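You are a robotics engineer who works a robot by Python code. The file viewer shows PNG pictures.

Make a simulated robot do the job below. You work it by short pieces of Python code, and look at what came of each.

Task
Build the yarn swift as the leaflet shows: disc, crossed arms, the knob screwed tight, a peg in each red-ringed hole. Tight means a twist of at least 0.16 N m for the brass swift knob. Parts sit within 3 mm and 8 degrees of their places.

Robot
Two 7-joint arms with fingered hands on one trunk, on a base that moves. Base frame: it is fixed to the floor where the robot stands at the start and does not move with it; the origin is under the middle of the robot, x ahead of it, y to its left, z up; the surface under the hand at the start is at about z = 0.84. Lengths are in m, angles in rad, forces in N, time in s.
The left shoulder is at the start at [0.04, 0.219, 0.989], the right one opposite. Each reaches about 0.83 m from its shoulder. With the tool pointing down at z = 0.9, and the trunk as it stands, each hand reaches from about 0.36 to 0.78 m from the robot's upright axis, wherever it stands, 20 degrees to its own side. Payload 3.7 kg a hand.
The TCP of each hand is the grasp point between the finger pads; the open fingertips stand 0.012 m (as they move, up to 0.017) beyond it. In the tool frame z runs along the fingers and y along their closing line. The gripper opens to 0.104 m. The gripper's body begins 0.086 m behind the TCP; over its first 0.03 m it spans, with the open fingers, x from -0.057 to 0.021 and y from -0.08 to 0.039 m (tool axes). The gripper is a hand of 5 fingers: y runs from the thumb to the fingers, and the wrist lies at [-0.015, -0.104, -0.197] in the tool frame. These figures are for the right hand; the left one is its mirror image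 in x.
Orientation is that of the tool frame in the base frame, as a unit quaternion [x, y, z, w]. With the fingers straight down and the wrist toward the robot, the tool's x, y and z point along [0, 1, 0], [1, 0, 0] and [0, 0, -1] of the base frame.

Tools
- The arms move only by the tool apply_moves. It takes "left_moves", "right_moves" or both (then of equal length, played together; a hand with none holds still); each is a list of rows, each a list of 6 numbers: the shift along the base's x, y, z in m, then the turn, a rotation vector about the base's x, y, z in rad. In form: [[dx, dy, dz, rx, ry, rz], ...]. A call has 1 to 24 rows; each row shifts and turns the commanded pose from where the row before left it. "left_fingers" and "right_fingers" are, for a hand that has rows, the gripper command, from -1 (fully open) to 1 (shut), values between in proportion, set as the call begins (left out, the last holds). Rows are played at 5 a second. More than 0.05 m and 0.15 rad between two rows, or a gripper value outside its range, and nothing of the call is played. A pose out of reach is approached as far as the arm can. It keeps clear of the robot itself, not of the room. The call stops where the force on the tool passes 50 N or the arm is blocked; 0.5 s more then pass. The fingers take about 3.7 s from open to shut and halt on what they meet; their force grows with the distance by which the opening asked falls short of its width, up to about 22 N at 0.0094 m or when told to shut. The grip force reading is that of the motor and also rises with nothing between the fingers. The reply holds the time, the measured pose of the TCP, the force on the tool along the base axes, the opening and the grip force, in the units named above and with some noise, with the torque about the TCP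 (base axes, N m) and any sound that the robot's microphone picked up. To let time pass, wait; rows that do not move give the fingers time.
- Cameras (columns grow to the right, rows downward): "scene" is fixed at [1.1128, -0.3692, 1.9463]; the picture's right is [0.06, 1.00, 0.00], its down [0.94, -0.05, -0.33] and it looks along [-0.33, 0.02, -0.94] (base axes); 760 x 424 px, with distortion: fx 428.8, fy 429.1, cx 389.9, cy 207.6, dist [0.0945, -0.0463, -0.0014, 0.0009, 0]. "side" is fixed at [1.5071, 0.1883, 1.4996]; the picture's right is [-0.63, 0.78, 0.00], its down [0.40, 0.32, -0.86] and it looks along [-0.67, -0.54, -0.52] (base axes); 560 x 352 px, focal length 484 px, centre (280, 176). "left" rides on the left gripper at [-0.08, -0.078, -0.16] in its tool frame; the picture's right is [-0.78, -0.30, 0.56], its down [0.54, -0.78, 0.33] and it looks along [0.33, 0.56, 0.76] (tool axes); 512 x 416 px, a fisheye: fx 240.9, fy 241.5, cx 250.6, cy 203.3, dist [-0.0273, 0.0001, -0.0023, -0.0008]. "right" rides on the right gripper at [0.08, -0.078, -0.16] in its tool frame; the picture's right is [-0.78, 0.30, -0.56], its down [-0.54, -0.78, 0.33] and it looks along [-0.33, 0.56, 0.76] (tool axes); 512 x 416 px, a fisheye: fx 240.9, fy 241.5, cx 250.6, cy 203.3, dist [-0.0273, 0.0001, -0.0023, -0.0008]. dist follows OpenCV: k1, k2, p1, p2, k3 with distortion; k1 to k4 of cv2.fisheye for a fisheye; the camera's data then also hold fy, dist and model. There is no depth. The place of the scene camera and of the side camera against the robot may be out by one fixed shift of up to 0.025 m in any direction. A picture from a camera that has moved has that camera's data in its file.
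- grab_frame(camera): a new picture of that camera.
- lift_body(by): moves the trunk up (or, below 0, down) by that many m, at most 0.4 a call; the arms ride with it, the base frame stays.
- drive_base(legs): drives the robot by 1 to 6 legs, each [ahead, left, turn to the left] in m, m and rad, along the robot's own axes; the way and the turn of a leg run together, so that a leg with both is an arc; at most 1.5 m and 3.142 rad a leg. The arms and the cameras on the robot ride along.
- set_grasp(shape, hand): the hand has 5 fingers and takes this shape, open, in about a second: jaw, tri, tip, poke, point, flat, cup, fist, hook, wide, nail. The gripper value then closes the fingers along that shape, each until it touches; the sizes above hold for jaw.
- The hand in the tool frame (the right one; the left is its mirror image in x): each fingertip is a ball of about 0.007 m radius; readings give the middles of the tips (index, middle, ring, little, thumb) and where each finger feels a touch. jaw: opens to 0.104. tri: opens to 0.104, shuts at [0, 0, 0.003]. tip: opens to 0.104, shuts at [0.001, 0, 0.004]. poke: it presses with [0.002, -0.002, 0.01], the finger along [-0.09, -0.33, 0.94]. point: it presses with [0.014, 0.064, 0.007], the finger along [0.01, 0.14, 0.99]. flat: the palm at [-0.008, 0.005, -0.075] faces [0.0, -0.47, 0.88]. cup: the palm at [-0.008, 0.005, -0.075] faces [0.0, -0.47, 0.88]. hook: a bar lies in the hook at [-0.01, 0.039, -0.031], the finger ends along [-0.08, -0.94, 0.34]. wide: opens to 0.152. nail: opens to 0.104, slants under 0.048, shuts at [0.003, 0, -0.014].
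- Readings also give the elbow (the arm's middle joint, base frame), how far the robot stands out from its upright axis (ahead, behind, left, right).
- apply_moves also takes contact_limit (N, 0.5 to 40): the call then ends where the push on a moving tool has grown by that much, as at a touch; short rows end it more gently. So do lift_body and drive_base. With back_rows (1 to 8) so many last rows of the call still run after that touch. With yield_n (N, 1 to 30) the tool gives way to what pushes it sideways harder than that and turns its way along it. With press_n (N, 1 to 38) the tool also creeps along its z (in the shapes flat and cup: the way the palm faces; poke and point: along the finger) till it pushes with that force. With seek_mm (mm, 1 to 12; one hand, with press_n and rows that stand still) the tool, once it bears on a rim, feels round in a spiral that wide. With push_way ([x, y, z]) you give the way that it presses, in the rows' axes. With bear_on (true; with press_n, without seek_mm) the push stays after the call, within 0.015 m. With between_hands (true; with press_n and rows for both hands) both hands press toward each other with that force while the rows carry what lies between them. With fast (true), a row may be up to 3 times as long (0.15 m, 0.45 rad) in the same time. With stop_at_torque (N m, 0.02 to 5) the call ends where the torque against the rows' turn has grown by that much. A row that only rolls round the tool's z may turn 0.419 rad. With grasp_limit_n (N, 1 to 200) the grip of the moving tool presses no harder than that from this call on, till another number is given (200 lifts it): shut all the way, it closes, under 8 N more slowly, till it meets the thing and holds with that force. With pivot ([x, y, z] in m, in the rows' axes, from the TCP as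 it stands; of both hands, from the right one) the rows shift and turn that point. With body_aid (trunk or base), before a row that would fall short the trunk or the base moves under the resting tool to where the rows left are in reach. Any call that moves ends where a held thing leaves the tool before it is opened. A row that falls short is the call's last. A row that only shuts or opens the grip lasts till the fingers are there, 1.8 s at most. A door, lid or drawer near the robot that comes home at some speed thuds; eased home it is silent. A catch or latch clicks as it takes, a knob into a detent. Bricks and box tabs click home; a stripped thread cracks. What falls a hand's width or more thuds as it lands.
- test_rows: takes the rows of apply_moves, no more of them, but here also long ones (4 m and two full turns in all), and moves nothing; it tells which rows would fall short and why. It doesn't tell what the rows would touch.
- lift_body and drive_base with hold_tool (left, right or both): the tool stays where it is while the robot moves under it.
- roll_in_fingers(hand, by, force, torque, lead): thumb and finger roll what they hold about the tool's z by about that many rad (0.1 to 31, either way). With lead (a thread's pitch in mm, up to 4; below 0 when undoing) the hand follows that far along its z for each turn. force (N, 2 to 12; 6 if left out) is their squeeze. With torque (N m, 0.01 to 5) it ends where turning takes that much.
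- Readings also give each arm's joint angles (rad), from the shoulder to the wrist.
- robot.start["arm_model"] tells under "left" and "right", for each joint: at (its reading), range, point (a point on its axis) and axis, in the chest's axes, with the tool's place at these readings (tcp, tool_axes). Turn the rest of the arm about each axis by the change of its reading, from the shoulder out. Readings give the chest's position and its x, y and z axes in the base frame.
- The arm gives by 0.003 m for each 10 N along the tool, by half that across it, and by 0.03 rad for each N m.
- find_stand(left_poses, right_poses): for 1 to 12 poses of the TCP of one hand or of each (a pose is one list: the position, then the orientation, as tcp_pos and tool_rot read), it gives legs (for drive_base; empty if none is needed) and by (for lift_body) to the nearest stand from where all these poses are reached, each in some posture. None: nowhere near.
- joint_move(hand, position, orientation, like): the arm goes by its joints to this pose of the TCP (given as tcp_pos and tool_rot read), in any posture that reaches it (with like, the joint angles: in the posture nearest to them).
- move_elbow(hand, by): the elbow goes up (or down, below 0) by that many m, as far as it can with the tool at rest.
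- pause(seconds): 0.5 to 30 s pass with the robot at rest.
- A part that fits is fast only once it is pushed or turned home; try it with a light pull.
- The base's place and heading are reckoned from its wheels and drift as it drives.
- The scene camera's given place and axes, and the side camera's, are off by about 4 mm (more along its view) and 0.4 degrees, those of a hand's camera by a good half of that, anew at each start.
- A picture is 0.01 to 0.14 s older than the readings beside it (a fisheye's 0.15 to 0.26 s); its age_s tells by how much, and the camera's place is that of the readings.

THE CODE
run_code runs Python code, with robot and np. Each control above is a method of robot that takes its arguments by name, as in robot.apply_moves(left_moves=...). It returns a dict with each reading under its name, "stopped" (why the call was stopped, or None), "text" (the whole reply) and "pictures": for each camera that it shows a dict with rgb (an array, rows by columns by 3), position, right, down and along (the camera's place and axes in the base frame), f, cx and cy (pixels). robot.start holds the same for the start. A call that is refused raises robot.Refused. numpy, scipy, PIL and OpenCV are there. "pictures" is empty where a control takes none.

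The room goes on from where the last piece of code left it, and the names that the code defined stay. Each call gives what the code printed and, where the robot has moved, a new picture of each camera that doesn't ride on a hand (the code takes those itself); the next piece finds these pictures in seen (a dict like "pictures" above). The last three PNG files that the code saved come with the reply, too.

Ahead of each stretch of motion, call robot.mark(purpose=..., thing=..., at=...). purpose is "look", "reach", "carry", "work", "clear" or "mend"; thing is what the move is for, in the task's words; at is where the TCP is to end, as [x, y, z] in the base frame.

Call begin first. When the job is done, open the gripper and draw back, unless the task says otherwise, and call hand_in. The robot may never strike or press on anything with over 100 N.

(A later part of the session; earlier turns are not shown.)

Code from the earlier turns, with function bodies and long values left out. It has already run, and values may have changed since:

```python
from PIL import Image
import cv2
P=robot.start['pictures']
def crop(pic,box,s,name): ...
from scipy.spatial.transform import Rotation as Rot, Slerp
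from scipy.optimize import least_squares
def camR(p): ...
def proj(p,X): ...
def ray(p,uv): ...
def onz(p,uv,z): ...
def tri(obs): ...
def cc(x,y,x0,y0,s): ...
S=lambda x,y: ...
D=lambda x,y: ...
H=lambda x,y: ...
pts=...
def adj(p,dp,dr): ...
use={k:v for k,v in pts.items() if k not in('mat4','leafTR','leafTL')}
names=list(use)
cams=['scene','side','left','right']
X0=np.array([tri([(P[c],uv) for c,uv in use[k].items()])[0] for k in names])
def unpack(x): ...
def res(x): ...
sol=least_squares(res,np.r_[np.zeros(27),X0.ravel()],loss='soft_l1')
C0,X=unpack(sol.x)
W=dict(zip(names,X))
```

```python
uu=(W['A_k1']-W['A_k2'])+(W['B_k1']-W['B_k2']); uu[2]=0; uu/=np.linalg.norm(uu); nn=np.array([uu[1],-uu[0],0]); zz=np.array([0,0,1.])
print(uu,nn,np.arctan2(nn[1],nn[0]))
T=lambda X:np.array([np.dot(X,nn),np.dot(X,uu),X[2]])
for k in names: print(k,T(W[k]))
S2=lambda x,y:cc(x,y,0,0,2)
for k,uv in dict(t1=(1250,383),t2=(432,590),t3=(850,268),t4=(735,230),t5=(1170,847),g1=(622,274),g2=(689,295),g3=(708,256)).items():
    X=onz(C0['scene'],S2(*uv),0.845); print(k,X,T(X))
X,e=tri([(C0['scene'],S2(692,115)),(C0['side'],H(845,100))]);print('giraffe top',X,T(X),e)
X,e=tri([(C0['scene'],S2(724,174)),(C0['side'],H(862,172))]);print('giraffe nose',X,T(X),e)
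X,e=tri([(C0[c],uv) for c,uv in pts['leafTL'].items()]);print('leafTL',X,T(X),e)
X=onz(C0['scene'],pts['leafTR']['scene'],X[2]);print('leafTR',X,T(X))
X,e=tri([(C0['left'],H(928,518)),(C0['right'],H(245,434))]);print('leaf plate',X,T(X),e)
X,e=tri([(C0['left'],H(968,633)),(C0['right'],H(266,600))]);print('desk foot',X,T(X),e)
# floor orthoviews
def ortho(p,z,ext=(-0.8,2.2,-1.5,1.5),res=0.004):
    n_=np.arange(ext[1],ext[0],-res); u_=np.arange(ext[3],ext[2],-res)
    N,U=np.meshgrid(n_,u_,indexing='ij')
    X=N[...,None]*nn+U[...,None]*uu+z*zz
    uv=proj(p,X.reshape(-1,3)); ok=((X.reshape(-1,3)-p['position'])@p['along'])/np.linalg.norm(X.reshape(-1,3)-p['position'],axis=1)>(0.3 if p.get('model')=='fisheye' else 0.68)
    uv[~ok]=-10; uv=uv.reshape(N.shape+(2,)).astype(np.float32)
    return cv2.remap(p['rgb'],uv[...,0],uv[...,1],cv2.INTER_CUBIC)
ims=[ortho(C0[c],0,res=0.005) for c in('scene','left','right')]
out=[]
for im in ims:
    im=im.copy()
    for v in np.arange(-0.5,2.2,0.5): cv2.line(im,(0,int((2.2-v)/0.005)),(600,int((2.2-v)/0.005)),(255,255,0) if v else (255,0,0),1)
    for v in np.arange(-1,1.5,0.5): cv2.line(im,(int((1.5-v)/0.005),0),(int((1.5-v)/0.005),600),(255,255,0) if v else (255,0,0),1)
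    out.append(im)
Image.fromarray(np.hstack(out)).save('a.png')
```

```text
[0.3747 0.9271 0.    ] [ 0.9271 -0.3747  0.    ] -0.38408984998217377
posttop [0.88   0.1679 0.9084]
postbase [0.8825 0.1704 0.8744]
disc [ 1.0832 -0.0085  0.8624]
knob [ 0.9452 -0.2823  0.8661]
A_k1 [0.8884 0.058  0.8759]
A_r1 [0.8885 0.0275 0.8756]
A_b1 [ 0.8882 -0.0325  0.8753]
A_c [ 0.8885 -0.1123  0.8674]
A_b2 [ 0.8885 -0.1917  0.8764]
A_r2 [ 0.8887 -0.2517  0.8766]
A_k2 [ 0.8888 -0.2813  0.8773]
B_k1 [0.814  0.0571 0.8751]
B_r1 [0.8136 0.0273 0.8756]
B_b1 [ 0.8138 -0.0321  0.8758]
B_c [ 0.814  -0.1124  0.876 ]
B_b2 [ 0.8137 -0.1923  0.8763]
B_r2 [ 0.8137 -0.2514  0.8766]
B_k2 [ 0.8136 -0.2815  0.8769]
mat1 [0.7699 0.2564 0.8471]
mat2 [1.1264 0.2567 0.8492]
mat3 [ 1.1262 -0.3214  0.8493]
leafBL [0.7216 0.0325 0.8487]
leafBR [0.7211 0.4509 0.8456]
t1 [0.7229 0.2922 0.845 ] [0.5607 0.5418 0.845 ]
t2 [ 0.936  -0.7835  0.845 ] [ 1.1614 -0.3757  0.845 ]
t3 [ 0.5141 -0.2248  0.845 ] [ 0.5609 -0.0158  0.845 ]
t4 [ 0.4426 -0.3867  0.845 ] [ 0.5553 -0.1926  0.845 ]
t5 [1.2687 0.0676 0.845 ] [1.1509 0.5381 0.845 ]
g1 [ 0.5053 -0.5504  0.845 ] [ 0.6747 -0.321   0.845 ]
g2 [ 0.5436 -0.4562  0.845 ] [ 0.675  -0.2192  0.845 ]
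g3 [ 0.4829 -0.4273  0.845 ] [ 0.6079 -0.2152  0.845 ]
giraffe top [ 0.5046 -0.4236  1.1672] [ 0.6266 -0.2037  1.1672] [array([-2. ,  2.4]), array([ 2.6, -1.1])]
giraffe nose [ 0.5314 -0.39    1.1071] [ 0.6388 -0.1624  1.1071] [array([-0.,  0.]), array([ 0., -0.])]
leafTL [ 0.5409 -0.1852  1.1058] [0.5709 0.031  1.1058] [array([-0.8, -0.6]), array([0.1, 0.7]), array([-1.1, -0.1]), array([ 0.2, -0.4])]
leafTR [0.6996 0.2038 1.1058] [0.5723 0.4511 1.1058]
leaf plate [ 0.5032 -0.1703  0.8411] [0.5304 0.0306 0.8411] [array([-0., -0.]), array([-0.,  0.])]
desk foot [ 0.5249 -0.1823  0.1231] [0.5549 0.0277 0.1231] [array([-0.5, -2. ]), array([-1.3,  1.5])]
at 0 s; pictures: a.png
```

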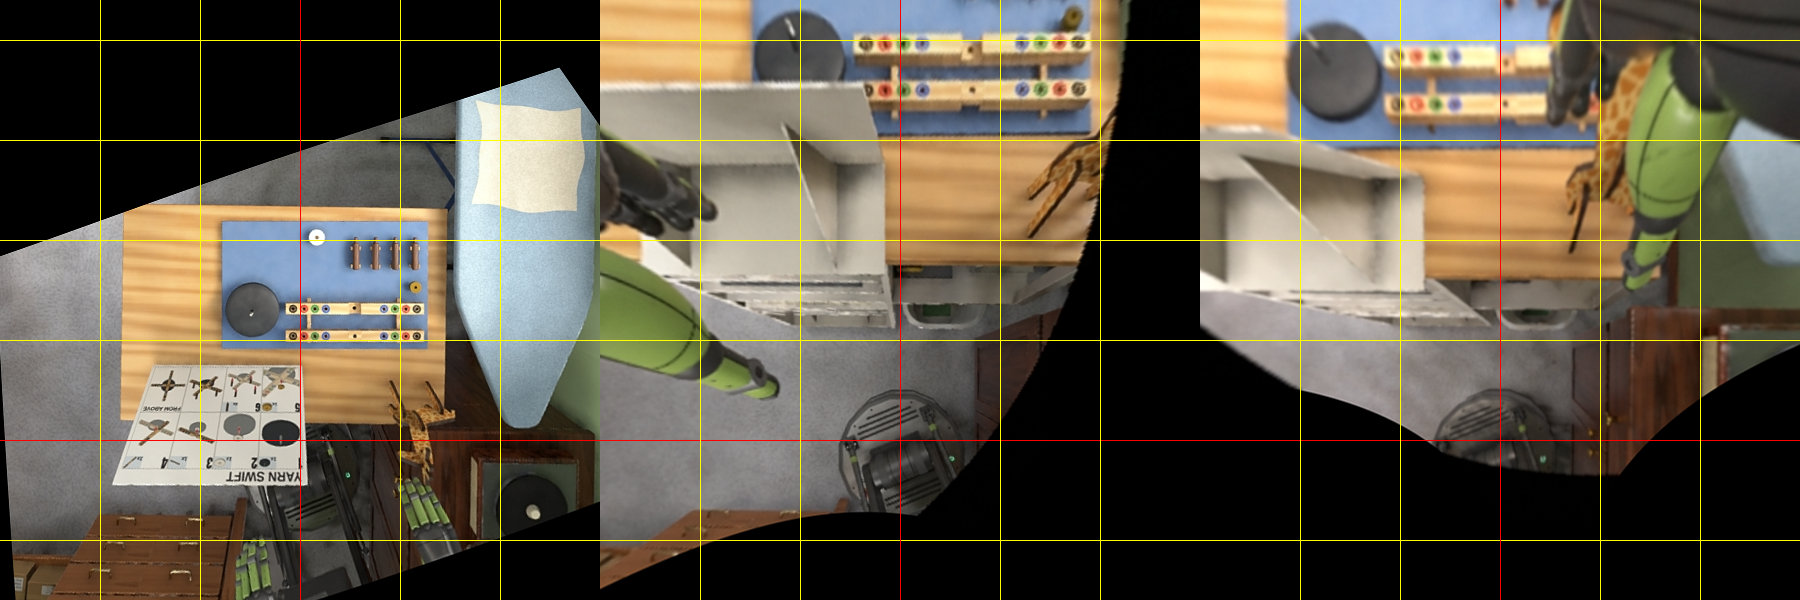

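```python
def grid(im,ext,res):
    im=im.copy(); h,w=im.shape[:2]
    for v in np.arange(-3,4,0.5):
        y=int((ext[1]-v)/res); cv2.line(im,(0,y),(w,y),(255,255,0) if v else (255,0,0),1); cv2.putText(im,'n%.1f'%v,(2,y-2),0,0.45,(0,255,255),1)
        x=int((ext[3]-v)/res); cv2.line(im,(x,0),(x,h),(255,255,0) if v else (255,0,0),1); cv2.putText(im,'u%.1f'%v,(x+2,12),0,0.45,(0,255,255),1)
    return im
ext=(-1,4,-1.5,3); rs=0.005
Image.fromarray(grid(ortho(C0['left'],0,ext,rs),ext,rs)).save('a.png')
Image.fromarray(grid(ortho(C0['right'],0,ext,rs),ext,rs)).save('b.png')
Image.fromarray(grid(ortho(C0['scene'],0,ext,rs),ext,rs)).save('c.png')
def Rdown(yaw):
    y=np.array([np.cos(yaw),np.sin(yaw),0]); z=np.array([0,0,-1.]); return np.column_stack([np.cross(y,z),y,z])
def pose(p,R): return list(map(float,p))+list(map(float,Rot.from_matrix(R).as_quat()))
hd=np.arctan2(nn[1],nn[0])
r=robot.find_stand(right_poses=[pose(W[k],Rdown(hd)) for k in('disc','knob','A_c','B_c','posttop')]); print(r['text'])
r=robot.find_stand(left_poses=[pose(W[k],Rdown(hd)) for k in('disc','knob','A_c','B_c','posttop')]); print(r['text'])
```

```text
legs: [[0.3, 0.0, 0.0], [0.0, 0.0, 0.524]]
by: 0.0
legs: [[0.225, -0.075, 0.0], [0.0, 0.0, -1.571]]
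by: 0.0
at 0 s; pictures: scene, side, a.png, b.png, c.png
```

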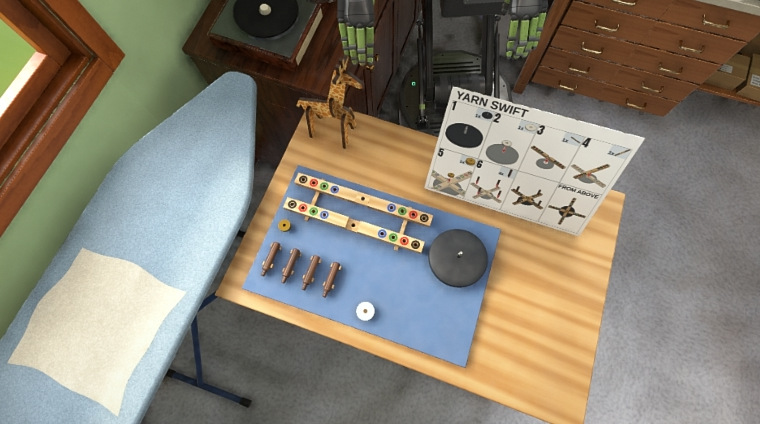

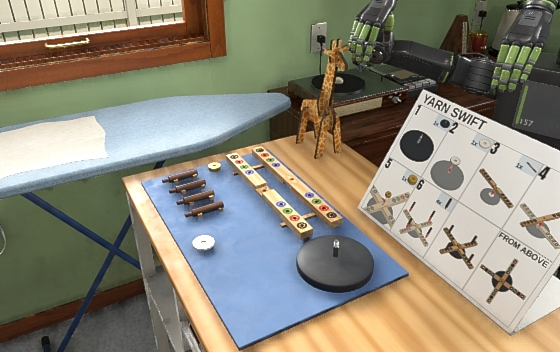

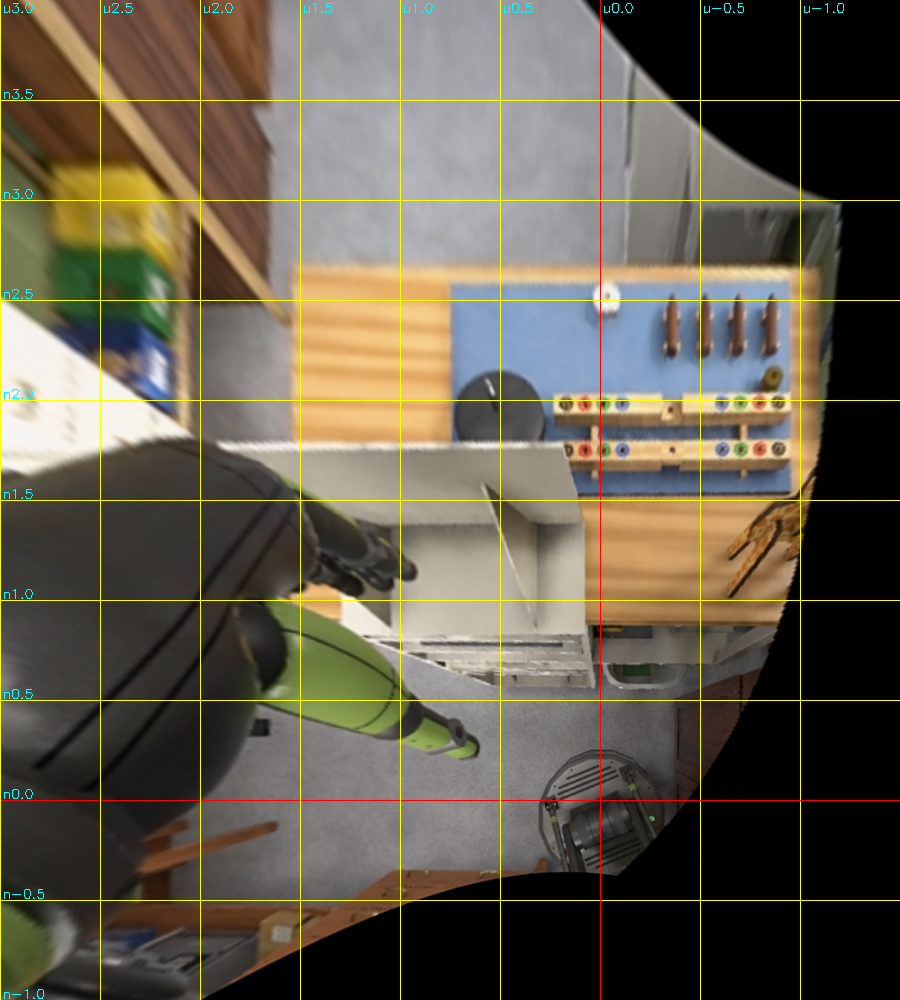

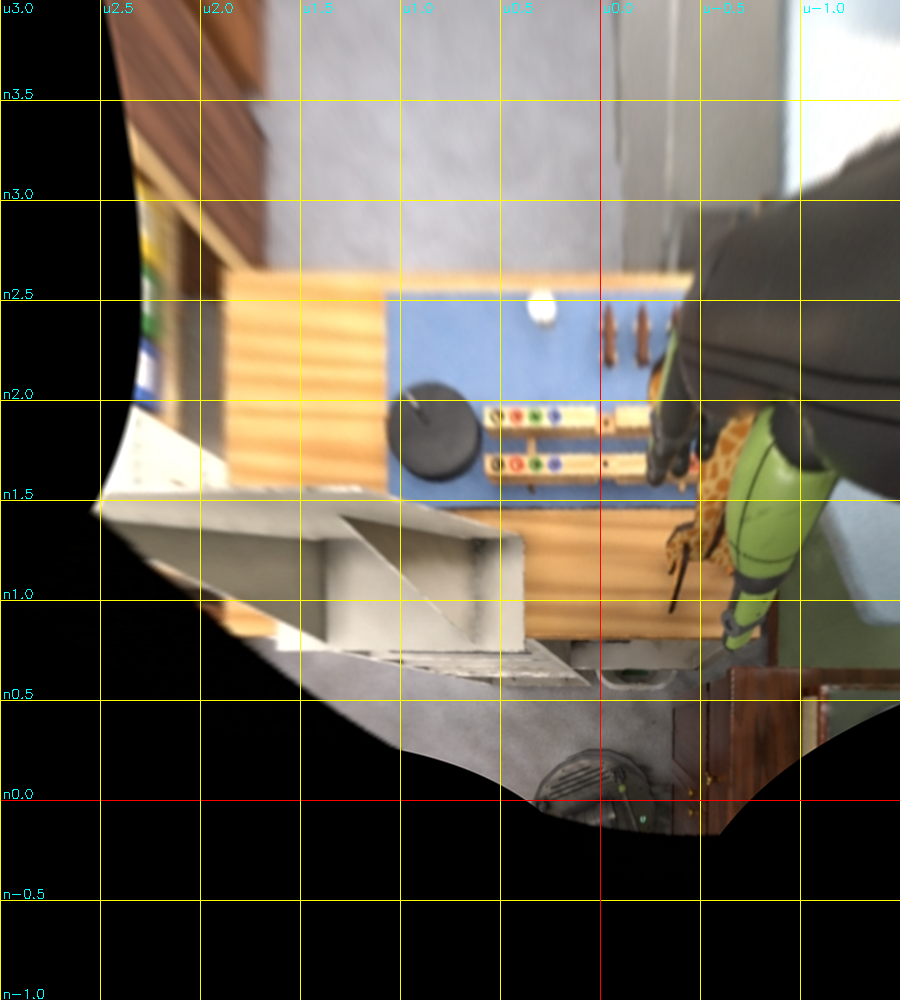

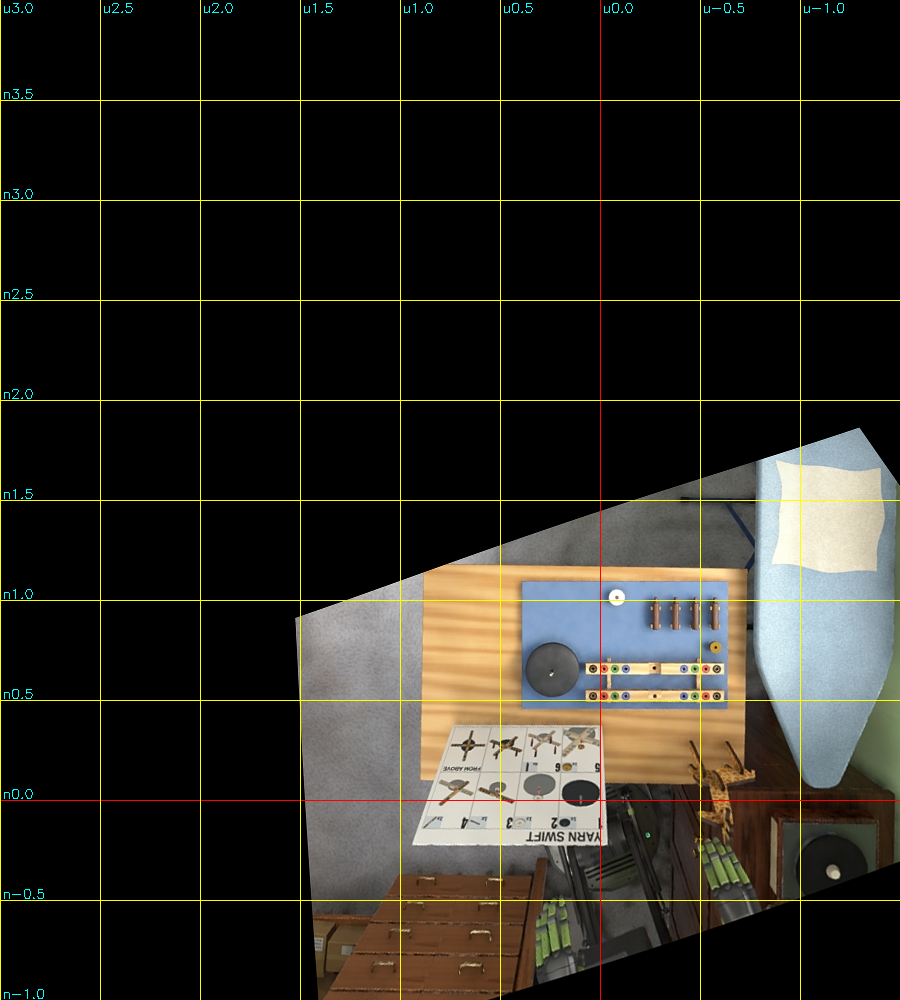

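```python
AM=robot.start['arm_model']
def rotv(a,t):
    K=np.array([[0,-a[2],a[1]],[a[2],0,-a[0]],[-a[1],a[0],0]]); return np.eye(3)+np.sin(t)*K+(1-np.cos(t))*K@K
AMn={h:dict(at=np.array(m['at']),rng=np.array(m['range']),pt=np.array(m['point']),ax=np.array([np.array(a)/np.linalg.norm(a) for a in m['axis']]),tcp=np.array(m['tcp']),R=Rot.from_matrix(np.array(m['tool_axes']).T).as_matrix()) for h,m in AM.items()}
def fk(h,q):
    m=AMn[h]; R=np.eye(3); t=np.zeros(3); ps=[];axs=[]
    for i in range(7):
        ps.append(R@m['pt'][i]+t); axs.append(R@m['ax'][i])
        Ri=rotv(m['ax'][i],q[i]-m['at'][i]); t=t+R@(m['pt'][i]-Ri@m['pt'][i]); R=R@Ri
    return R@m['tcp']+t,R@m['R'],np.array(ps),np.array(axs)
def ik(h,p,R,q0,it=60,centre=0.0):
    m=AMn[h]; q=np.array(q0,float); mid=m['rng'].mean(1); half=(m['rng'][:,1]-m['rng'][:,0])/2
    for k in range(it):
        pp,RR,ps,axs=fk(h,q); e=np.r_[p-pp,0.3*Rot.from_matrix(R@RR.T).as_rotvec()]
        if np.linalg.norm(e)<2e-4 and (centre==0 or k>it*0.6): break
        J=np.vstack([np.cross(axs,pp-ps).T,0.3*axs.T])
        Ji=J.T@np.linalg.inv(J@J.T+1e-4*np.eye(6)); dq=Ji@e
        if centre and k<it*0.6: dq+=(np.eye(7)-Ji@J)@(-centre*((q-mid)/half)**5)
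        dq*=min(1,0.4/np.abs(dq).max()); q=np.clip(q+dq,m['rng'][:,0],m['rng'][:,1])
    return q,np.linalg.norm(e)
def margin(h,q): r=AMn[h]['rng']; return np.minimum(q-r[:,0],r[:,1]-q).min()
for h in('left','right'):
    for q in([0,0,0,0,0,0,0],[0,0,0,1.57,0,0,0]):
        p,R,ps,axs=fk(h,q); print(h,q,p,'\n',R,'\n',ps[[1,3,5]])
# table-frame helpers: coordinates (n,u,z)
TF=np.column_stack([nn,uu,zz])
Wd=lambda a:TF@np.array(a,float)
pe={'p1':(S(233,465),D(335,212),S(163,626),D(163,256)),'p2':(S(331,496),D(375,260),S(266,660),D(198,309)),'p3':(S(433,530),D(419,313),S(369,696),D(236,366)),'p4':(S(533,564),D(465,369),S(472,733),D(277,427))}
for k,v in pe.items():
    a,e=tri([(C0['scene'],v[0]),(C0['side'],v[1])]); b,e2=tri([(C0['scene'],v[2]),(C0['side'],v[3])]); print(k,T(a),T(b),e,e2)
def avg(cam,n=8):
    ps=[robot.grab_frame(camera=cam)['pictures'][cam] for _ in range(n)]
    q=dict(ps[-1]); q['f32']=np.mean([p['rgb'].astype(np.float32) for p in ps],0); q['rgb']=np.clip(q['f32']+0.5,0,255).astype(np.uint8)
    for k in('position','right','down','along'): q[k]=np.mean([p[k] for p in ps],0)
    return q
A0={c:avg(c) for c in cams}
crop(A0['side'],(155,155,235,225),14,'a.png'); crop(A0['scene'],(255,215,350,305),12,'b.png'); crop(A0['side'],(290,225,380,300),12,'c.png')
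```

```text
left [0, 0, 0, 0, 0, 0, 0] [ 0.0045  0.2045 -0.8303] 
 [[-0.0001  0.7991 -0.6012]
 [ 1.     -0.0012 -0.0017]
 [-0.0021 -0.6012 -0.7991]] 
 [[ 0.039   0.2212  0.0001]
 [ 0.0593  0.2206 -0.3171]
 [ 0.0396  0.22   -0.6099]]
left [0, 0, 0, 1.57, 0, 0, 0] [ 0.5726  0.2054 -0.3723] 
 [[ 0.0002  0.6018  0.7986]
 [ 1.      0.0017 -0.0015]
 [-0.0022  0.7986 -0.6018]] 
 [[ 0.039   0.2212  0.0001]
 [ 0.0593  0.2206 -0.3171]
 [ 0.3522  0.2205 -0.337 ]]
right [0, 0, 0, 0, 0, 0, 0] [ 0.0043 -0.2037 -0.8294] 
 [[ 0.0002  0.7991 -0.6012]
 [ 1.     -0.0014 -0.0016]
 [-0.0021 -0.6012 -0.7991]] 
 [[ 0.0391 -0.2171  0.001 ]
 [ 0.0593 -0.2178 -0.3161]
 [ 0.0395 -0.2183 -0.609 ]]
right [0, 0, 0, 1.57, 0, 0, 0] [ 0.5725 -0.2028 -0.3716] 
 [[ 0.0002  0.6019  0.7986]
 [ 1.      0.0014 -0.0013]
 [-0.0019  0.7986 -0.6019]] 
 [[ 0.0391 -0.2171  0.001 ]
 [ 0.0593 -0.2178 -0.3161]
 [ 0.3521 -0.2177 -0.3361]]
p1 [ 0.9936 -0.2838  0.8587] [ 1.0823 -0.2828  0.8601] [array([ 0.2, -0.3]), array([-0.3,  0.1])] [array([-0.1,  0.2]), array([ 0.2, -0. ])]
p2 [ 0.993  -0.2299  0.8589] [ 1.0822 -0.2276  0.8603] [array([ 0.2, -0.2]), array([-0.3,  0.1])] [array([-0.2,  0.3]), array([ 0.3, -0.1])]
p3 [ 0.9931 -0.1735  0.8597] [ 1.0825 -0.1721  0.8605] [array([ 0.2, -0.2]), array([-0.3,  0.1])] [array([-0.2,  0.2]), array([ 0.3, -0. ])]
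p4 [ 0.9933 -0.1187  0.8602] [ 1.0829 -0.1169  0.8608] [array([ 0.2, -0.3]), array([-0.4,  0.1])] [array([-0.1,  0.1]), array([ 0.1, -0. ])]
at 0 s; pictures: a.png, b.png, c.png
```

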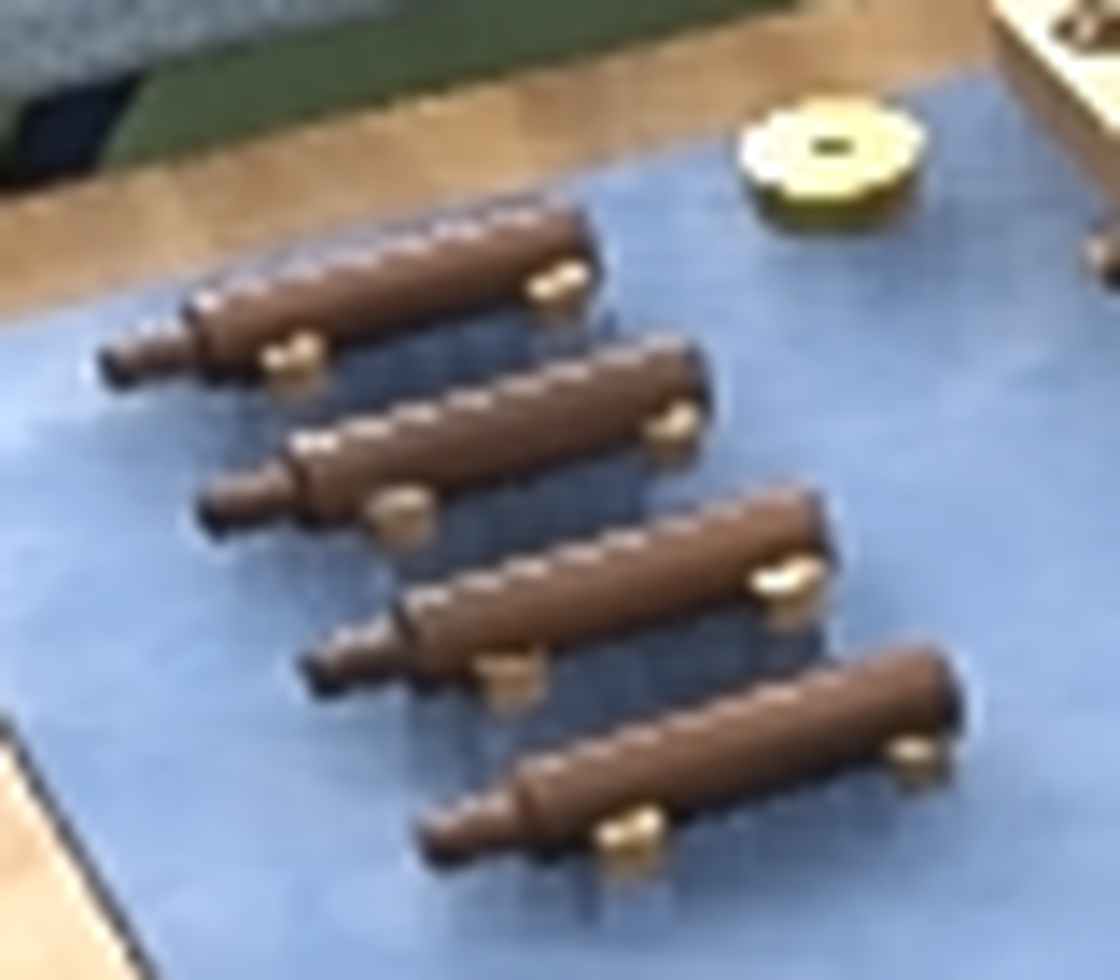

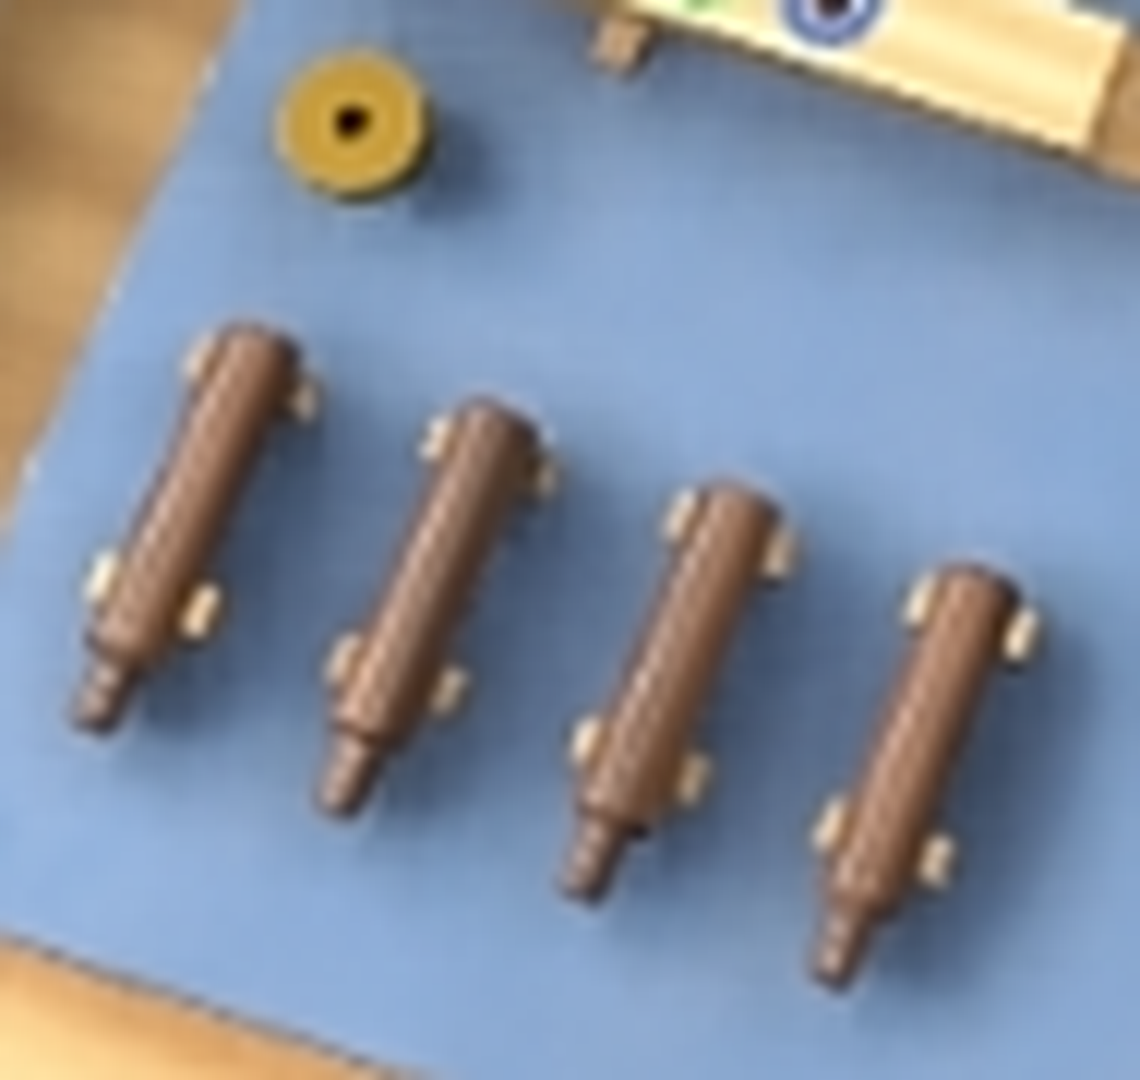

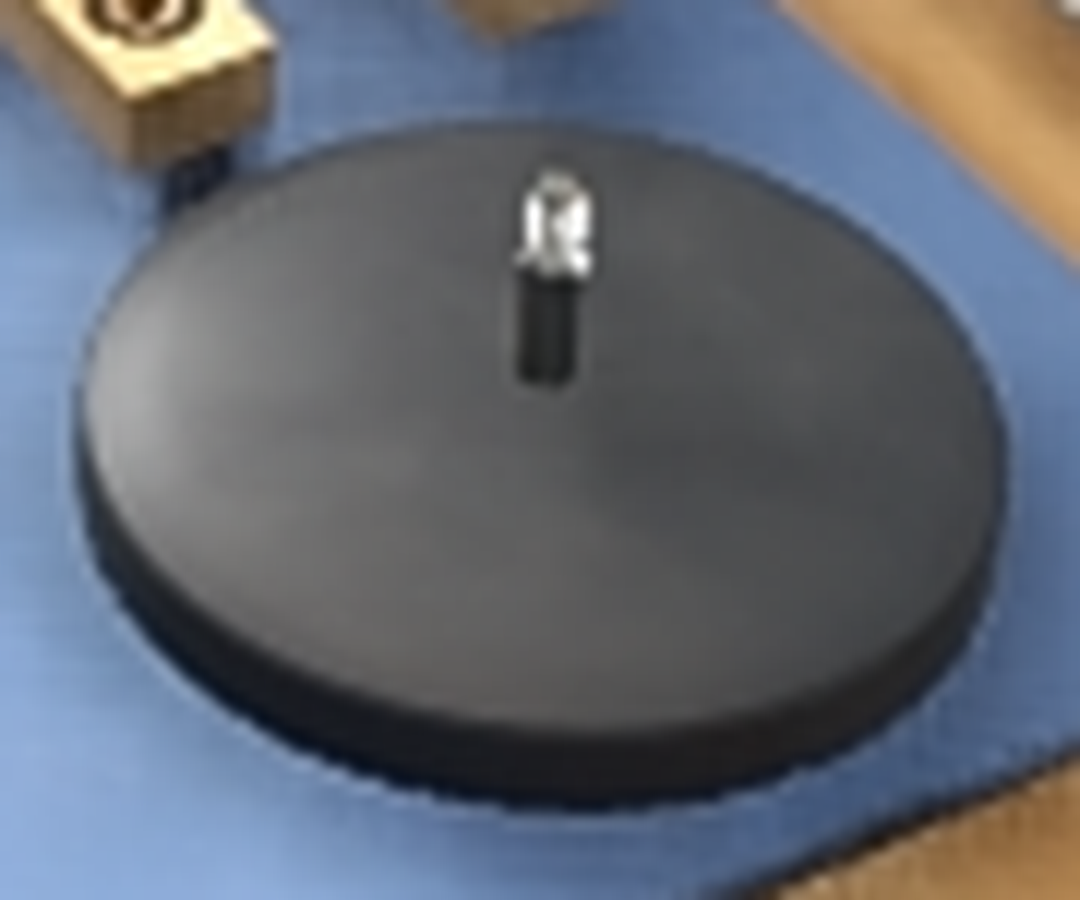

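```python
Rz=lambda a:rotv([0,0,1],a)
HD=hd+np.pi   # facing the leaflet
def RD(psi): return Rdown(HD+np.radians(psi))
def Rpeg_pick(al): return rotv(uu,-np.radians(al))@RD(90)
def Rpeg_put(al,psi): return Rz(np.radians(psi))@rotv(uu,np.pi/2)@Rpeg_pick(al)
print(TF.T@Rpeg_pick(30)); print(TF.T@Rpeg_put(30,0))
WR=np.array([0.015,-0.104,-0.197])
def sweep(p,R):
    # approximate closed form over the elbow swivel, chest frame, left arm
    S_=np.array([0.039,0.221,0]); w=p+R@WR; d=w-S_; L=np.linalg.norm(d); a,b=0.3178,0.2935
    if L>a+b-0.004 or L<0.2: return None
    e=d/L; t=(a*a-b*b+L*L)/(2*L); r=np.sqrt(a*a-t*t)
    dn=np.array([0,0,-1.]); dn=dn-e*(dn@e); dn/=np.linalg.norm(dn); o=np.cross(e,dn)
    ph=np.radians(np.arange(-60,151,15)); E=S_+t*e+r*(np.outer(np.cos(ph),dn)+np.outer(np.sin(ph),o))
    f=(w-E)/b; h=R@np.array([0,0.6,0.8]); q6=np.arccos(np.clip(f@h,-1,1)); q2=np.arcsin((E-S_)[:,1]/a)
    return L,np.degrees(ph),E,q6,q2
def tochest(st,p,R):
    n_,u_,h_,z_=st; Rc=Rz(HD+np.radians(h_)); c=Wd([n_,u_,z_]); return Rc.T@(p-c),Rc.T@R
pc=np.array([0.881,0.169]); d45=0.14/np.sqrt(2)
def job(al,psis):
    J={'disc':(Wd([1.083,-0.009,0.863]),RD(0)),'post0':(Wd([*pc,0.88]),RD(0)),'A':(Wd([0.888,-0.15,0.872]),RD(0)),'B':(Wd([0.814,-0.15,0.872]),RD(0)),
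    'p+45':(Wd([*pc,0.89]),RD(45)),'p-45':(Wd([*pc,0.89]),RD(-45)),'knob':(Wd([0.945,-0.282,0.864]),RD(15)),
    'peg1':(Wd([1.025,-0.283,0.863]),Rpeg_pick(al)),'peg4':(Wd([1.025,-0.118,0.863]),Rpeg_pick(al))}
    for (a,b),ps in zip([(-1,1),(-1,-1),(1,1),(1,-1)],psis): J['h%d%d'%(a,b)]=(Wd([pc[0]+a*d45,pc[1]+b*d45,0.93]),Rpeg_put(al,ps))
    return J
for st in[(1.48,0.1,0,1.2),(1.48,0.1,-15,1.2),(1.48,0.2,0,1.2)]:
    print(st)
    for k,(p,R) in job(25,[-40,-30,-40,-30]).items():
        s=sweep(*tochest(st,p,R))
        if s is None: print(k,'out'); continue
        print(k,'L%.2f'%s[0],'q6',np.round(s[3][2::2],2),'q2',np.round(s[4][2::2],2),'Ez',np.round(s[2][2::2,2]+st[3],2))
print(s[1][2::2])
```

```text
[[ 0.866 -0.     0.5  ]
 [-0.    -1.     0.   ]
 [ 0.5   -0.    -0.866]]
[[ 0.5   -0.    -0.866]
 [-0.    -1.    -0.   ]
 [-0.866  0.    -0.5  ]]
(1.48, 0.1, 0, 1.2)
disc L0.31 q6 [1.45 1.6  1.64 1.56 1.38 1.14 0.88] q2 [-0.46 -0.04  0.33  0.6   0.64  0.44  0.09] Ez [0.92 0.88 0.92 1.   1.12 1.24 1.32]
post0 L0.55 q6 [1.15 1.27 1.31 1.24 1.1  0.89 0.65] q2 [-0.64 -0.42 -0.23 -0.11 -0.09 -0.16 -0.32] Ez [1.02 1.   1.02 1.07 1.14 1.2  1.25]
A L0.47 q6 [1.34 1.38 1.3  1.13 0.88 0.59 0.28] q2 [-0.25  0.06  0.37  0.64  0.76  0.66  0.41] Ez [0.97 0.94 0.97 1.04 1.13 1.22 1.29]
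B L0.54 q6 [1.16 1.19 1.13 0.99 0.79 0.55 0.3 ] q2 [-0.16  0.06  0.29  0.47  0.55  0.48  0.31] Ez [1.01 0.99 1.01 1.06 1.13 1.2  1.25]
p+45 L0.60 q6 [1.4  1.47 1.5  1.49 1.44 1.36 1.27] q2 [-0.68 -0.59 -0.52 -0.48 -0.47 -0.5  -0.56] Ez [1.1  1.09 1.1  1.12 1.14 1.17 1.18]
p-45 L0.55 q6 [1.25 1.24 1.14 0.97 0.75 0.51 0.33] q2 [-0.53 -0.31 -0.12  0.01  0.05 -0.02 -0.18] Ez [1.03 1.01 1.03 1.08 1.14 1.21 1.25]
knob L0.44 q6 [1.38 1.41 1.33 1.16 0.91 0.62 0.33] q2 [-0.12  0.18  0.52  0.85  1.06  0.97  0.68] Ez [0.95 0.92 0.95 1.02 1.13 1.23 1.3 ]
peg1 L0.51 q6 [1.8  2.06 2.2  2.17 1.97 1.7  1.4 ] q2 [-0.18  0.08  0.35  0.57  0.66  0.59  0.38] Ez [0.98 0.96 0.98 1.04 1.12 1.2  1.26]
peg4 L0.52 q6 [2.03 2.27 2.38 2.29 2.06 1.78 1.51] q2 [-0.41 -0.15  0.1   0.27  0.32  0.24  0.04] Ez [0.99 0.97 0.99 1.04 1.12 1.2  1.25]
h-11 L0.60 q6 [0.57 0.65 0.72 0.76 0.77 0.74 0.69] q2 [-0.65 -0.57 -0.51 -0.48 -0.48 -0.51 -0.57] Ez [1.06 1.05 1.06 1.07 1.1  1.12 1.13]
h-1-1 L0.52 q6 [0.54 0.76 0.94 1.05 1.09 1.05 0.93] q2 [-0.5  -0.24 -0.02  0.12  0.14  0.04 -0.15] Ez [0.97 0.95 0.97 1.02 1.09 1.17 1.22]
h11 L0.48 q6 [0.8  1.11 1.37 1.53 1.58 1.49 1.28] q2 [-0.62 -0.39 -0.23 -0.18 -0.24 -0.39 -0.63] Ez [0.94 0.92 0.94 1.01 1.09 1.18 1.24]
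h1-1 L0.37 q6 [0.74 1.09 1.4  1.63 1.73 1.68 1.49] q2 [-0.43 -0.08  0.19  0.33  0.28  0.07 -0.24] Ez [0.91 0.89 0.91 0.99 1.09 1.19 1.27]
(1.48, 0.1, -15, 1.2)
disc L0.26 q6 [1.46 1.61 1.67 1.62 1.48 1.27 1.05] q2 [-0.45  0.01  0.45  0.81  0.95  0.74  0.34] Ez [0.91 0.88 0.91 1.   1.11 1.23 1.31]
post0 L0.49 q6 [1.27 1.43 1.48 1.4  1.22 0.97 0.66] q2 [-0.5  -0.2   0.07  0.25  0.31  0.21 -0.01] Ez [0.98 0.96 0.98 1.05 1.13 1.22 1.29]
A L0.42 q6 [1.45 1.47 1.38 1.19 0.93 0.63 0.34] q2 [-0.12  0.19  0.54  0.9   1.15  1.06  0.74] Ez [0.95 0.92 0.95 1.02 1.13 1.23 1.31]
B L0.49 q6 [1.31 1.33 1.26 1.09 0.84 0.56 0.24] q2 [-0.02  0.24  0.54  0.82  0.99  0.91  0.67] Ez [0.98 0.95 0.98 1.04 1.13 1.22 1.28]
p+45 L0.55 q6 [1.53 1.72 1.81 1.78 1.64 1.43 1.19] q2 [-0.55 -0.33 -0.13 -0.    0.03 -0.04 -0.19] Ez [1.03 1.01 1.03 1.08 1.14 1.21 1.25]
p-45 L0.49 q6 [1.41 1.4  1.27 1.06 0.78 0.47 0.16] q2 [-0.39 -0.09  0.19  0.39  0.47  0.37  0.15] Ez [0.99 0.96 0.99 1.05 1.14 1.23 1.29]
knob L0.40 q6 [1.48 1.49 1.38 1.18 0.92 0.63 0.38] q2 [0.01 0.26 0.59 0.95 1.33 1.38 1.  ] Ez [0.94 0.91 0.94 1.02 1.12 1.23 1.31]
peg1 L0.46 q6 [1.78 2.1  2.28 2.25 2.01 1.68 1.32] q2 [-0.05  0.22  0.55  0.86  1.08  1.01  0.74] Ez [0.96 0.93 0.96 1.02 1.12 1.21 1.28]
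peg4 L0.46 q6 [2.04 2.35 2.5  2.38 2.08 1.73 1.4 ] q2 [-0.28  0.03  0.35  0.61  0.73  0.63  0.37] Ez [0.96 0.93 0.96 1.02 1.12 1.21 1.28]
h-11 L0.55 q6 [0.6  0.81 0.97 1.08 1.1  1.05 0.92] q2 [-0.51 -0.3  -0.12 -0.01  0.01 -0.07 -0.23] Ez [0.99 0.97 0.99 1.03 1.09 1.16 1.2 ]
h-1-1 L0.47 q6 [0.59 0.85 1.06 1.21 1.27 1.23 1.1 ] q2 [-0.39 -0.07  0.23  0.45  0.52  0.41  0.16] Ez [0.94 0.92 0.94 1.01 1.09 1.18 1.25]
h11 L0.43 q6 [0.87 1.22 1.51 1.71 1.76 1.65 1.42] q2 [-0.54 -0.24 -0.03  0.07  0.02 -0.15 -0.42] Ez [0.93 0.9  0.93 1.   1.09 1.19 1.26]
h1-1 L0.33 q6 [0.77 1.15 1.5  1.76 1.9  1.85 1.64] q2 [-0.39  0.02  0.36  0.56  0.55  0.32 -0.04] Ez [0.91 0.88 0.91 0.98 1.09 1.19 1.26]
(1.48, 0.2, 0, 1.2)
disc L0.29 q6 [1.53 1.58 1.52 1.38 1.18 0.97 0.8 ] q2 [-0.43  0.    0.44  0.82  1.01  0.83  0.45] Ez [0.91 0.88 0.91 1.   1.12 1.24 1.32]
post0 L0.50 q6 [1.23 1.35 1.36 1.27 1.08 0.83 0.54] q2 [-0.53 -0.25  0.    0.17  0.22  0.13 -0.08] Ez [0.99 0.97 0.99 1.05 1.13 1.22 1.28]
A L0.49 q6 [1.36 1.36 1.24 1.04 0.78 0.47 0.15] q2 [-0.07  0.19  0.49  0.76  0.91  0.83  0.59] Ez [0.98 0.95 0.98 1.04 1.13 1.22 1.28]
B L0.56 q6 [1.15 1.15 1.07 0.93 0.73 0.51 0.32] q2 [0.03 0.21 0.42 0.59 0.66 0.62 0.46] Ez [1.03 1.01 1.03 1.07 1.13 1.19 1.24]
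p+45 L0.55 q6 [1.43 1.61 1.69 1.66 1.53 1.32 1.09] q2 [-0.6  -0.39 -0.2  -0.08 -0.05 -0.12 -0.27] Ez [1.03 1.01 1.03 1.08 1.14 1.21 1.25]
p-45 L0.52 q6 [1.42 1.38 1.24 1.01 0.74 0.46 0.27] q2 [-0.41 -0.15  0.09  0.27  0.32  0.24  0.05] Ez [1.01 0.98 1.01 1.06 1.14 1.22 1.28]
knob L0.48 q6 [1.36 1.35 1.24 1.04 0.77 0.47 0.15] q2 [0.09 0.33 0.63 0.93 1.15 1.1  0.84] Ez [0.97 0.95 0.97 1.04 1.13 1.22 1.28]
peg1 L0.53 q6 [1.66 1.88 2.02 2.   1.85 1.62 1.35] q2 [0.   0.22 0.47 0.68 0.79 0.73 0.55] Ez [1.   0.98 1.   1.05 1.12 1.19 1.24]
peg4 L0.51 q6 [1.9  2.16 2.29 2.24 2.02 1.73 1.44] q2 [-0.28 -0.01  0.26  0.47  0.55  0.46  0.26] Ez [0.98 0.96 0.98 1.04 1.12 1.2  1.26]
h-11 L0.55 q6 [0.47 0.66 0.8  0.9  0.93 0.89 0.79] q2 [-0.56 -0.35 -0.17 -0.07 -0.05 -0.14 -0.3 ] Ez [0.99 0.97 0.99 1.03 1.09 1.16 1.2 ]
h-1-1 L0.50 q6 [0.51 0.68 0.83 0.94 0.99 0.97 0.89] q2 [-0.39 -0.1   0.16  0.36  0.41  0.31  0.09] Ez [0.95 0.93 0.95 1.01 1.09 1.17 1.23]
h11 L0.41 q6 [0.71 1.04 1.32 1.52 1.6  1.55 1.37] q2 [-0.49 -0.18  0.04  0.14  0.08 -0.11 -0.4 ] Ez [0.92 0.89 0.92 0.99 1.09 1.19 1.26]
h1-1 L0.33 q6 [0.66 0.91 1.17 1.4  1.55 1.6  1.52] q2 [-0.41  0.01  0.37  0.62  0.64  0.43  0.08] Ez [0.91 0.88 0.91 0.98 1.09 1.19 1.26]
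[-30.   0.  30.  60.  90. 120. 150.]
at 0 s; pictures: none, as the robot has not moved
```

```python
import itertools
def score(st,J,det=False):
    out={}
    for k,alts in J.items():
        best=-9
        for (p,R) in alts:
            s=sweep(*tochest(st,p,R))
            if s is None: continue
            L,ph,E,q6,q2=s
            m=np.minimum.reduce([2.007-q6,q2+0.40,(E[:,2]+st[3]-0.96)*6,np.full_like(q6,(0.607-L)*9),np.full_like(q6,(L-0.22)*6),1.57-q2,q6+0.05])
            m=np.where((ph>=0)&(ph<=105),m,-9); best=max(best,m.max())
        out[k]=best
    return out if det else min(out.values())
def job2(al):
    J={k:[v] for k,v in job(al,[0]*4).items()}
    for (a,b) in [(-1,1),(-1,-1),(1,1),(1,-1)]: J['h%d%d'%(a,b)]=[(Wd([pc[0]+a*d45,pc[1]+b*d45,0.935]),Rpeg_put(al,ps)) for ps in(-20,-45)]
    return J
J=job2(25)
rs_=sorted([(score(st,J),st) for st in itertools.product([1.48,1.52,1.56],[0.1,0.15,0.2,0.25,0.3,0.35],[-30,-20,-10,0,10],[1.0,1.05,1.1,1.15,1.2])],reverse=True)
for s,st in rs_[:12]: print(round(s,2),st,{k:round(float(v),2) for k,v in score(st,J,True).items()})
print(robot.start['text'])
```

```text
0.13 (1.52, 0.35, -30, 1.2) {'disc': 0.54, 'post0': 0.42, 'A': 0.49, 'B': 0.18, 'p+45': 0.45, 'p-45': 0.49, 'knob': 0.32, 'peg1': 0.31, 'peg4': 0.13, 'h-11': 0.61, 'h-1-1': 0.51, 'h11': 0.33, 'h1-1': 0.41}
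0.1 (1.48, 0.35, -30, 1.2) {'disc': 0.4, 'post0': 0.41, 'A': 0.52, 'B': 0.46, 'p+45': 0.39, 'p-45': 0.43, 'knob': 0.52, 'peg1': 0.37, 'peg4': 0.1, 'h-11': 0.5, 'h-1-1': 0.49, 'h11': 0.18, 'h1-1': 0.35}
0.1 (1.48, 0.35, -10, 1.2) {'disc': 0.51, 'post0': 0.72, 'A': 0.54, 'B': 0.18, 'p+45': 0.47, 'p-45': 0.69, 'knob': 0.44, 'peg1': 0.33, 'peg4': 0.1, 'h-11': 0.81, 'h-1-1': 0.65, 'h11': 0.49, 'h1-1': 0.45}
0.1 (1.56, 0.3, -30, 1.2) {'disc': 0.53, 'post0': 0.52, 'A': 0.46, 'B': 0.13, 'p+45': 0.48, 'p-45': 0.54, 'knob': 0.44, 'peg1': 0.3, 'peg4': 0.1, 'h-11': 0.68, 'h-1-1': 0.54, 'h11': 0.47, 'h1-1': 0.58}
0.09 (1.48, 0.35, -20, 1.2) {'disc': 0.42, 'post0': 0.53, 'A': 0.49, 'B': 0.35, 'p+45': 0.42, 'p-45': 0.47, 'knob': 0.46, 'peg1': 0.35, 'peg4': 0.09, 'h-11': 0.65, 'h-1-1': 0.5, 'h11': 0.32, 'h1-1': 0.49}
0.08 (1.52, 0.3, -10, 1.2) {'disc': 0.47, 'post0': 0.9, 'A': 0.59, 'B': 0.08, 'p+45': 0.51, 'p-45': 0.83, 'knob': 0.5, 'peg1': 0.27, 'peg4': 0.08, 'h-11': 0.81, 'h-1-1': 0.82, 'h11': 0.64, 'h1-1': 0.53}
0.07 (1.48, 0.3, 0, 1.2) {'disc': 0.47, 'post0': 0.88, 'A': 0.64, 'B': 0.14, 'p+45': 0.5, 'p-45': 0.83, 'knob': 0.58, 'peg1': 0.33, 'peg4': 0.07, 'h-11': 0.69, 'h-1-1': 0.82, 'h11': 0.61, 'h1-1': 0.49}
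0.06 (1.52, 0.35, -20, 1.2) {'disc': 0.58, 'post0': 0.58, 'A': 0.46, 'B': 0.06, 'p+45': 0.49, 'p-45': 0.54, 'knob': 0.3, 'peg1': 0.22, 'peg4': 0.13, 'h-11': 0.71, 'h-1-1': 0.53, 'h11': 0.49, 'h1-1': 0.52}
0.06 (1.52, 0.3, -20, 1.2) {'disc': 0.43, 'post0': 0.68, 'A': 0.5, 'B': 0.29, 'p+45': 0.45, 'p-45': 0.61, 'knob': 0.47, 'peg1': 0.34, 'peg4': 0.06, 'h-11': 0.82, 'h-1-1': 0.58, 'h11': 0.57, 'h1-1': 0.45}
0.06 (1.52, 0.3, -30, 1.2) {'disc': 0.36, 'post0': 0.48, 'A': 0.52, 'B': 0.43, 'p+45': 0.41, 'p-45': 0.47, 'knob': 0.56, 'peg1': 0.28, 'peg4': 0.06, 'h-11': 0.58, 'h-1-1': 0.51, 'h11': 0.39, 'h1-1': 0.46}
0.05 (1.56, 0.25, -20, 1.2) {'disc': 0.49, 'post0': 0.82, 'A': 0.54, 'B': 0.17, 'p+45': 0.5, 'p-45': 0.79, 'knob': 0.48, 'peg1': 0.3, 'peg4': 0.05, 'h-11': 0.74, 'h-1-1': 0.76, 'h11': 0.6, 'h1-1': 0.45}
0.05 (1.52, 0.35, -30, 1.15) {'disc': 0.42, 'post0': 0.35, 'A': 0.41, 'B': 0.26, 'p+45': 0.39, 'p-45': 0.32, 'knob': 0.41, 'peg1': 0.29, 'peg4': 0.05, 'h-11': 0.56, 'h-1-1': 0.37, 'h11': 0.14, 'h1-1': 0.43}
t: 0.0
left_tcp_pos: [0.4229, -0.0547, 1.1296]
left_tool_rot: [0.706, 0.708, 0.0, -0.001]
left_wrist_force: [-0.6, 0.0, 0.0]
left_wrist_torque: [-0.04, -0.01, -0.01]
left_grip_width: 0.1037
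left_grip_force: 0.0
left_shape: jaw
left_fingertips: [[-0.0057, 0.0581, 0.0032], [0.011, 0.0586, 0.0043], [0.0283, 0.0598, -0.0001], [0.0426, 0.0579, -0.0189], [0.0004, -0.0592, 0.0023]]
left_joint angles: [2.133, 0.017, -1.087, 1.314, 1.351, -2.011, 1.229]
left_elbow: [0.3054, 0.2081, 1.1672]
right_tcp_pos: [0.4065, -0.379, 1.1147]
right_tool_rot: [0.708, 0.707, 0.0, 0.0]
right_wrist_force: [-0.4, -0.5, -1.4]
right_wrist_torque: [0.0, -0.03, -0.01]
right_grip_width: 0.104
right_grip_force: 0.1
right_shape: jaw
right_fingertips: [[0.006, 0.0574, 0.0027], [-0.0108, 0.0582, 0.0046], [-0.0284, 0.0598, -0.0008], [-0.0432, 0.0569, -0.0195], [-0.0002, -0.0592, 0.0014]]
right_joint angles: [2.007, 1.094, -0.944, 1.611, -1.66, 2.011, -2.676]
right_elbow: [0.1782, -0.4956, 1.0705]
trunk travel left (down, up): [-0.226, 0.246]
robot x, y, heading: [-0.0018, -0.0, -0.005]
stands out: [0.499, 0.428, 0.281, 0.568]
chest position: [0.0009, -0.002, 0.9882]
chest axes: [[1.0, 0.0, -0.001], [0.0, 1.0, 0.0021], [0.001, -0.0021, 1.0]]
at 0 s; pictures: none, as the robot has not moved
```

```python
robot.mark(purpose="reach",thing="disc",at=[1.001,-0.414,0.865])
r=robot.lift_body(by=0.21); print(r['text'])
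A1={c:avg(c,4) for c in('left','right')}
crop(A1['left'],(0,0,512,416),2.5,'a.png'); crop(A1['right'],(0,0,512,416),2.5,'b.png')
Image.fromarray(grid(ortho(A1['left'],0,ext,rs),ext,rs)).save('c.png')
```

```text
t: 3.1
left_tcp_pos: [0.4234, -0.056, 1.3388]
left_tool_rot: [0.706, 0.708, 0.0, -0.002]
left_wrist_force: [-0.7, -0.7, 0.7]
left_wrist_torque: [0.01, 0.01, -0.02]
left_grip_width: 0.1037
left_grip_force: 0.0
left_shape: jaw
left_fingertips: [[-0.0057, 0.0581, 0.0032], [0.011, 0.0586, 0.0043], [0.0283, 0.0598, -0.0001], [0.0426, 0.0579, -0.0189], [0.0004, -0.0592, 0.0023]]
left_joint angles: [2.135, 0.019, -1.087, 1.318, 1.354, -2.012, 1.232]
left_elbow: [0.302, 0.2053, 1.3723]
right_tcp_pos: [0.4077, -0.3794, 1.3251]
right_tool_rot: [0.708, 0.707, 0.0, -0.001]
right_wrist_force: [-0.4, -0.3, -0.1]
right_wrist_torque: [0.01, -0.02, 0.02]
right_grip_width: 0.104
right_grip_force: 0.0
right_shape: jaw
right_fingertips: [[0.006, 0.0574, 0.0027], [-0.0108, 0.0582, 0.0046], [-0.0284, 0.0598, -0.0008], [-0.0432, 0.0569, -0.0195], [-0.0002, -0.0592, 0.0014]]
right_joint angles: [2.011, 1.096, -0.946, 1.613, -1.656, 2.014, -2.672]
right_elbow: [0.1772, -0.4959, 1.2792]
trunk travel left (down, up): [-0.436, 0.036]
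robot x, y, heading: [-0.0018, -0.0, -0.005]
stands out: [0.499, 0.318, 0.28, 0.569]
chest position: [0.0027, -0.0023, 1.1971]
chest axes: [[1.0, 0.0, -0.0019], [0.0, 1.0, 0.0021], [0.0019, -0.0021, 1.0]]
at 3 s; pictures: scene, side, a.png, b.png, c.png
```

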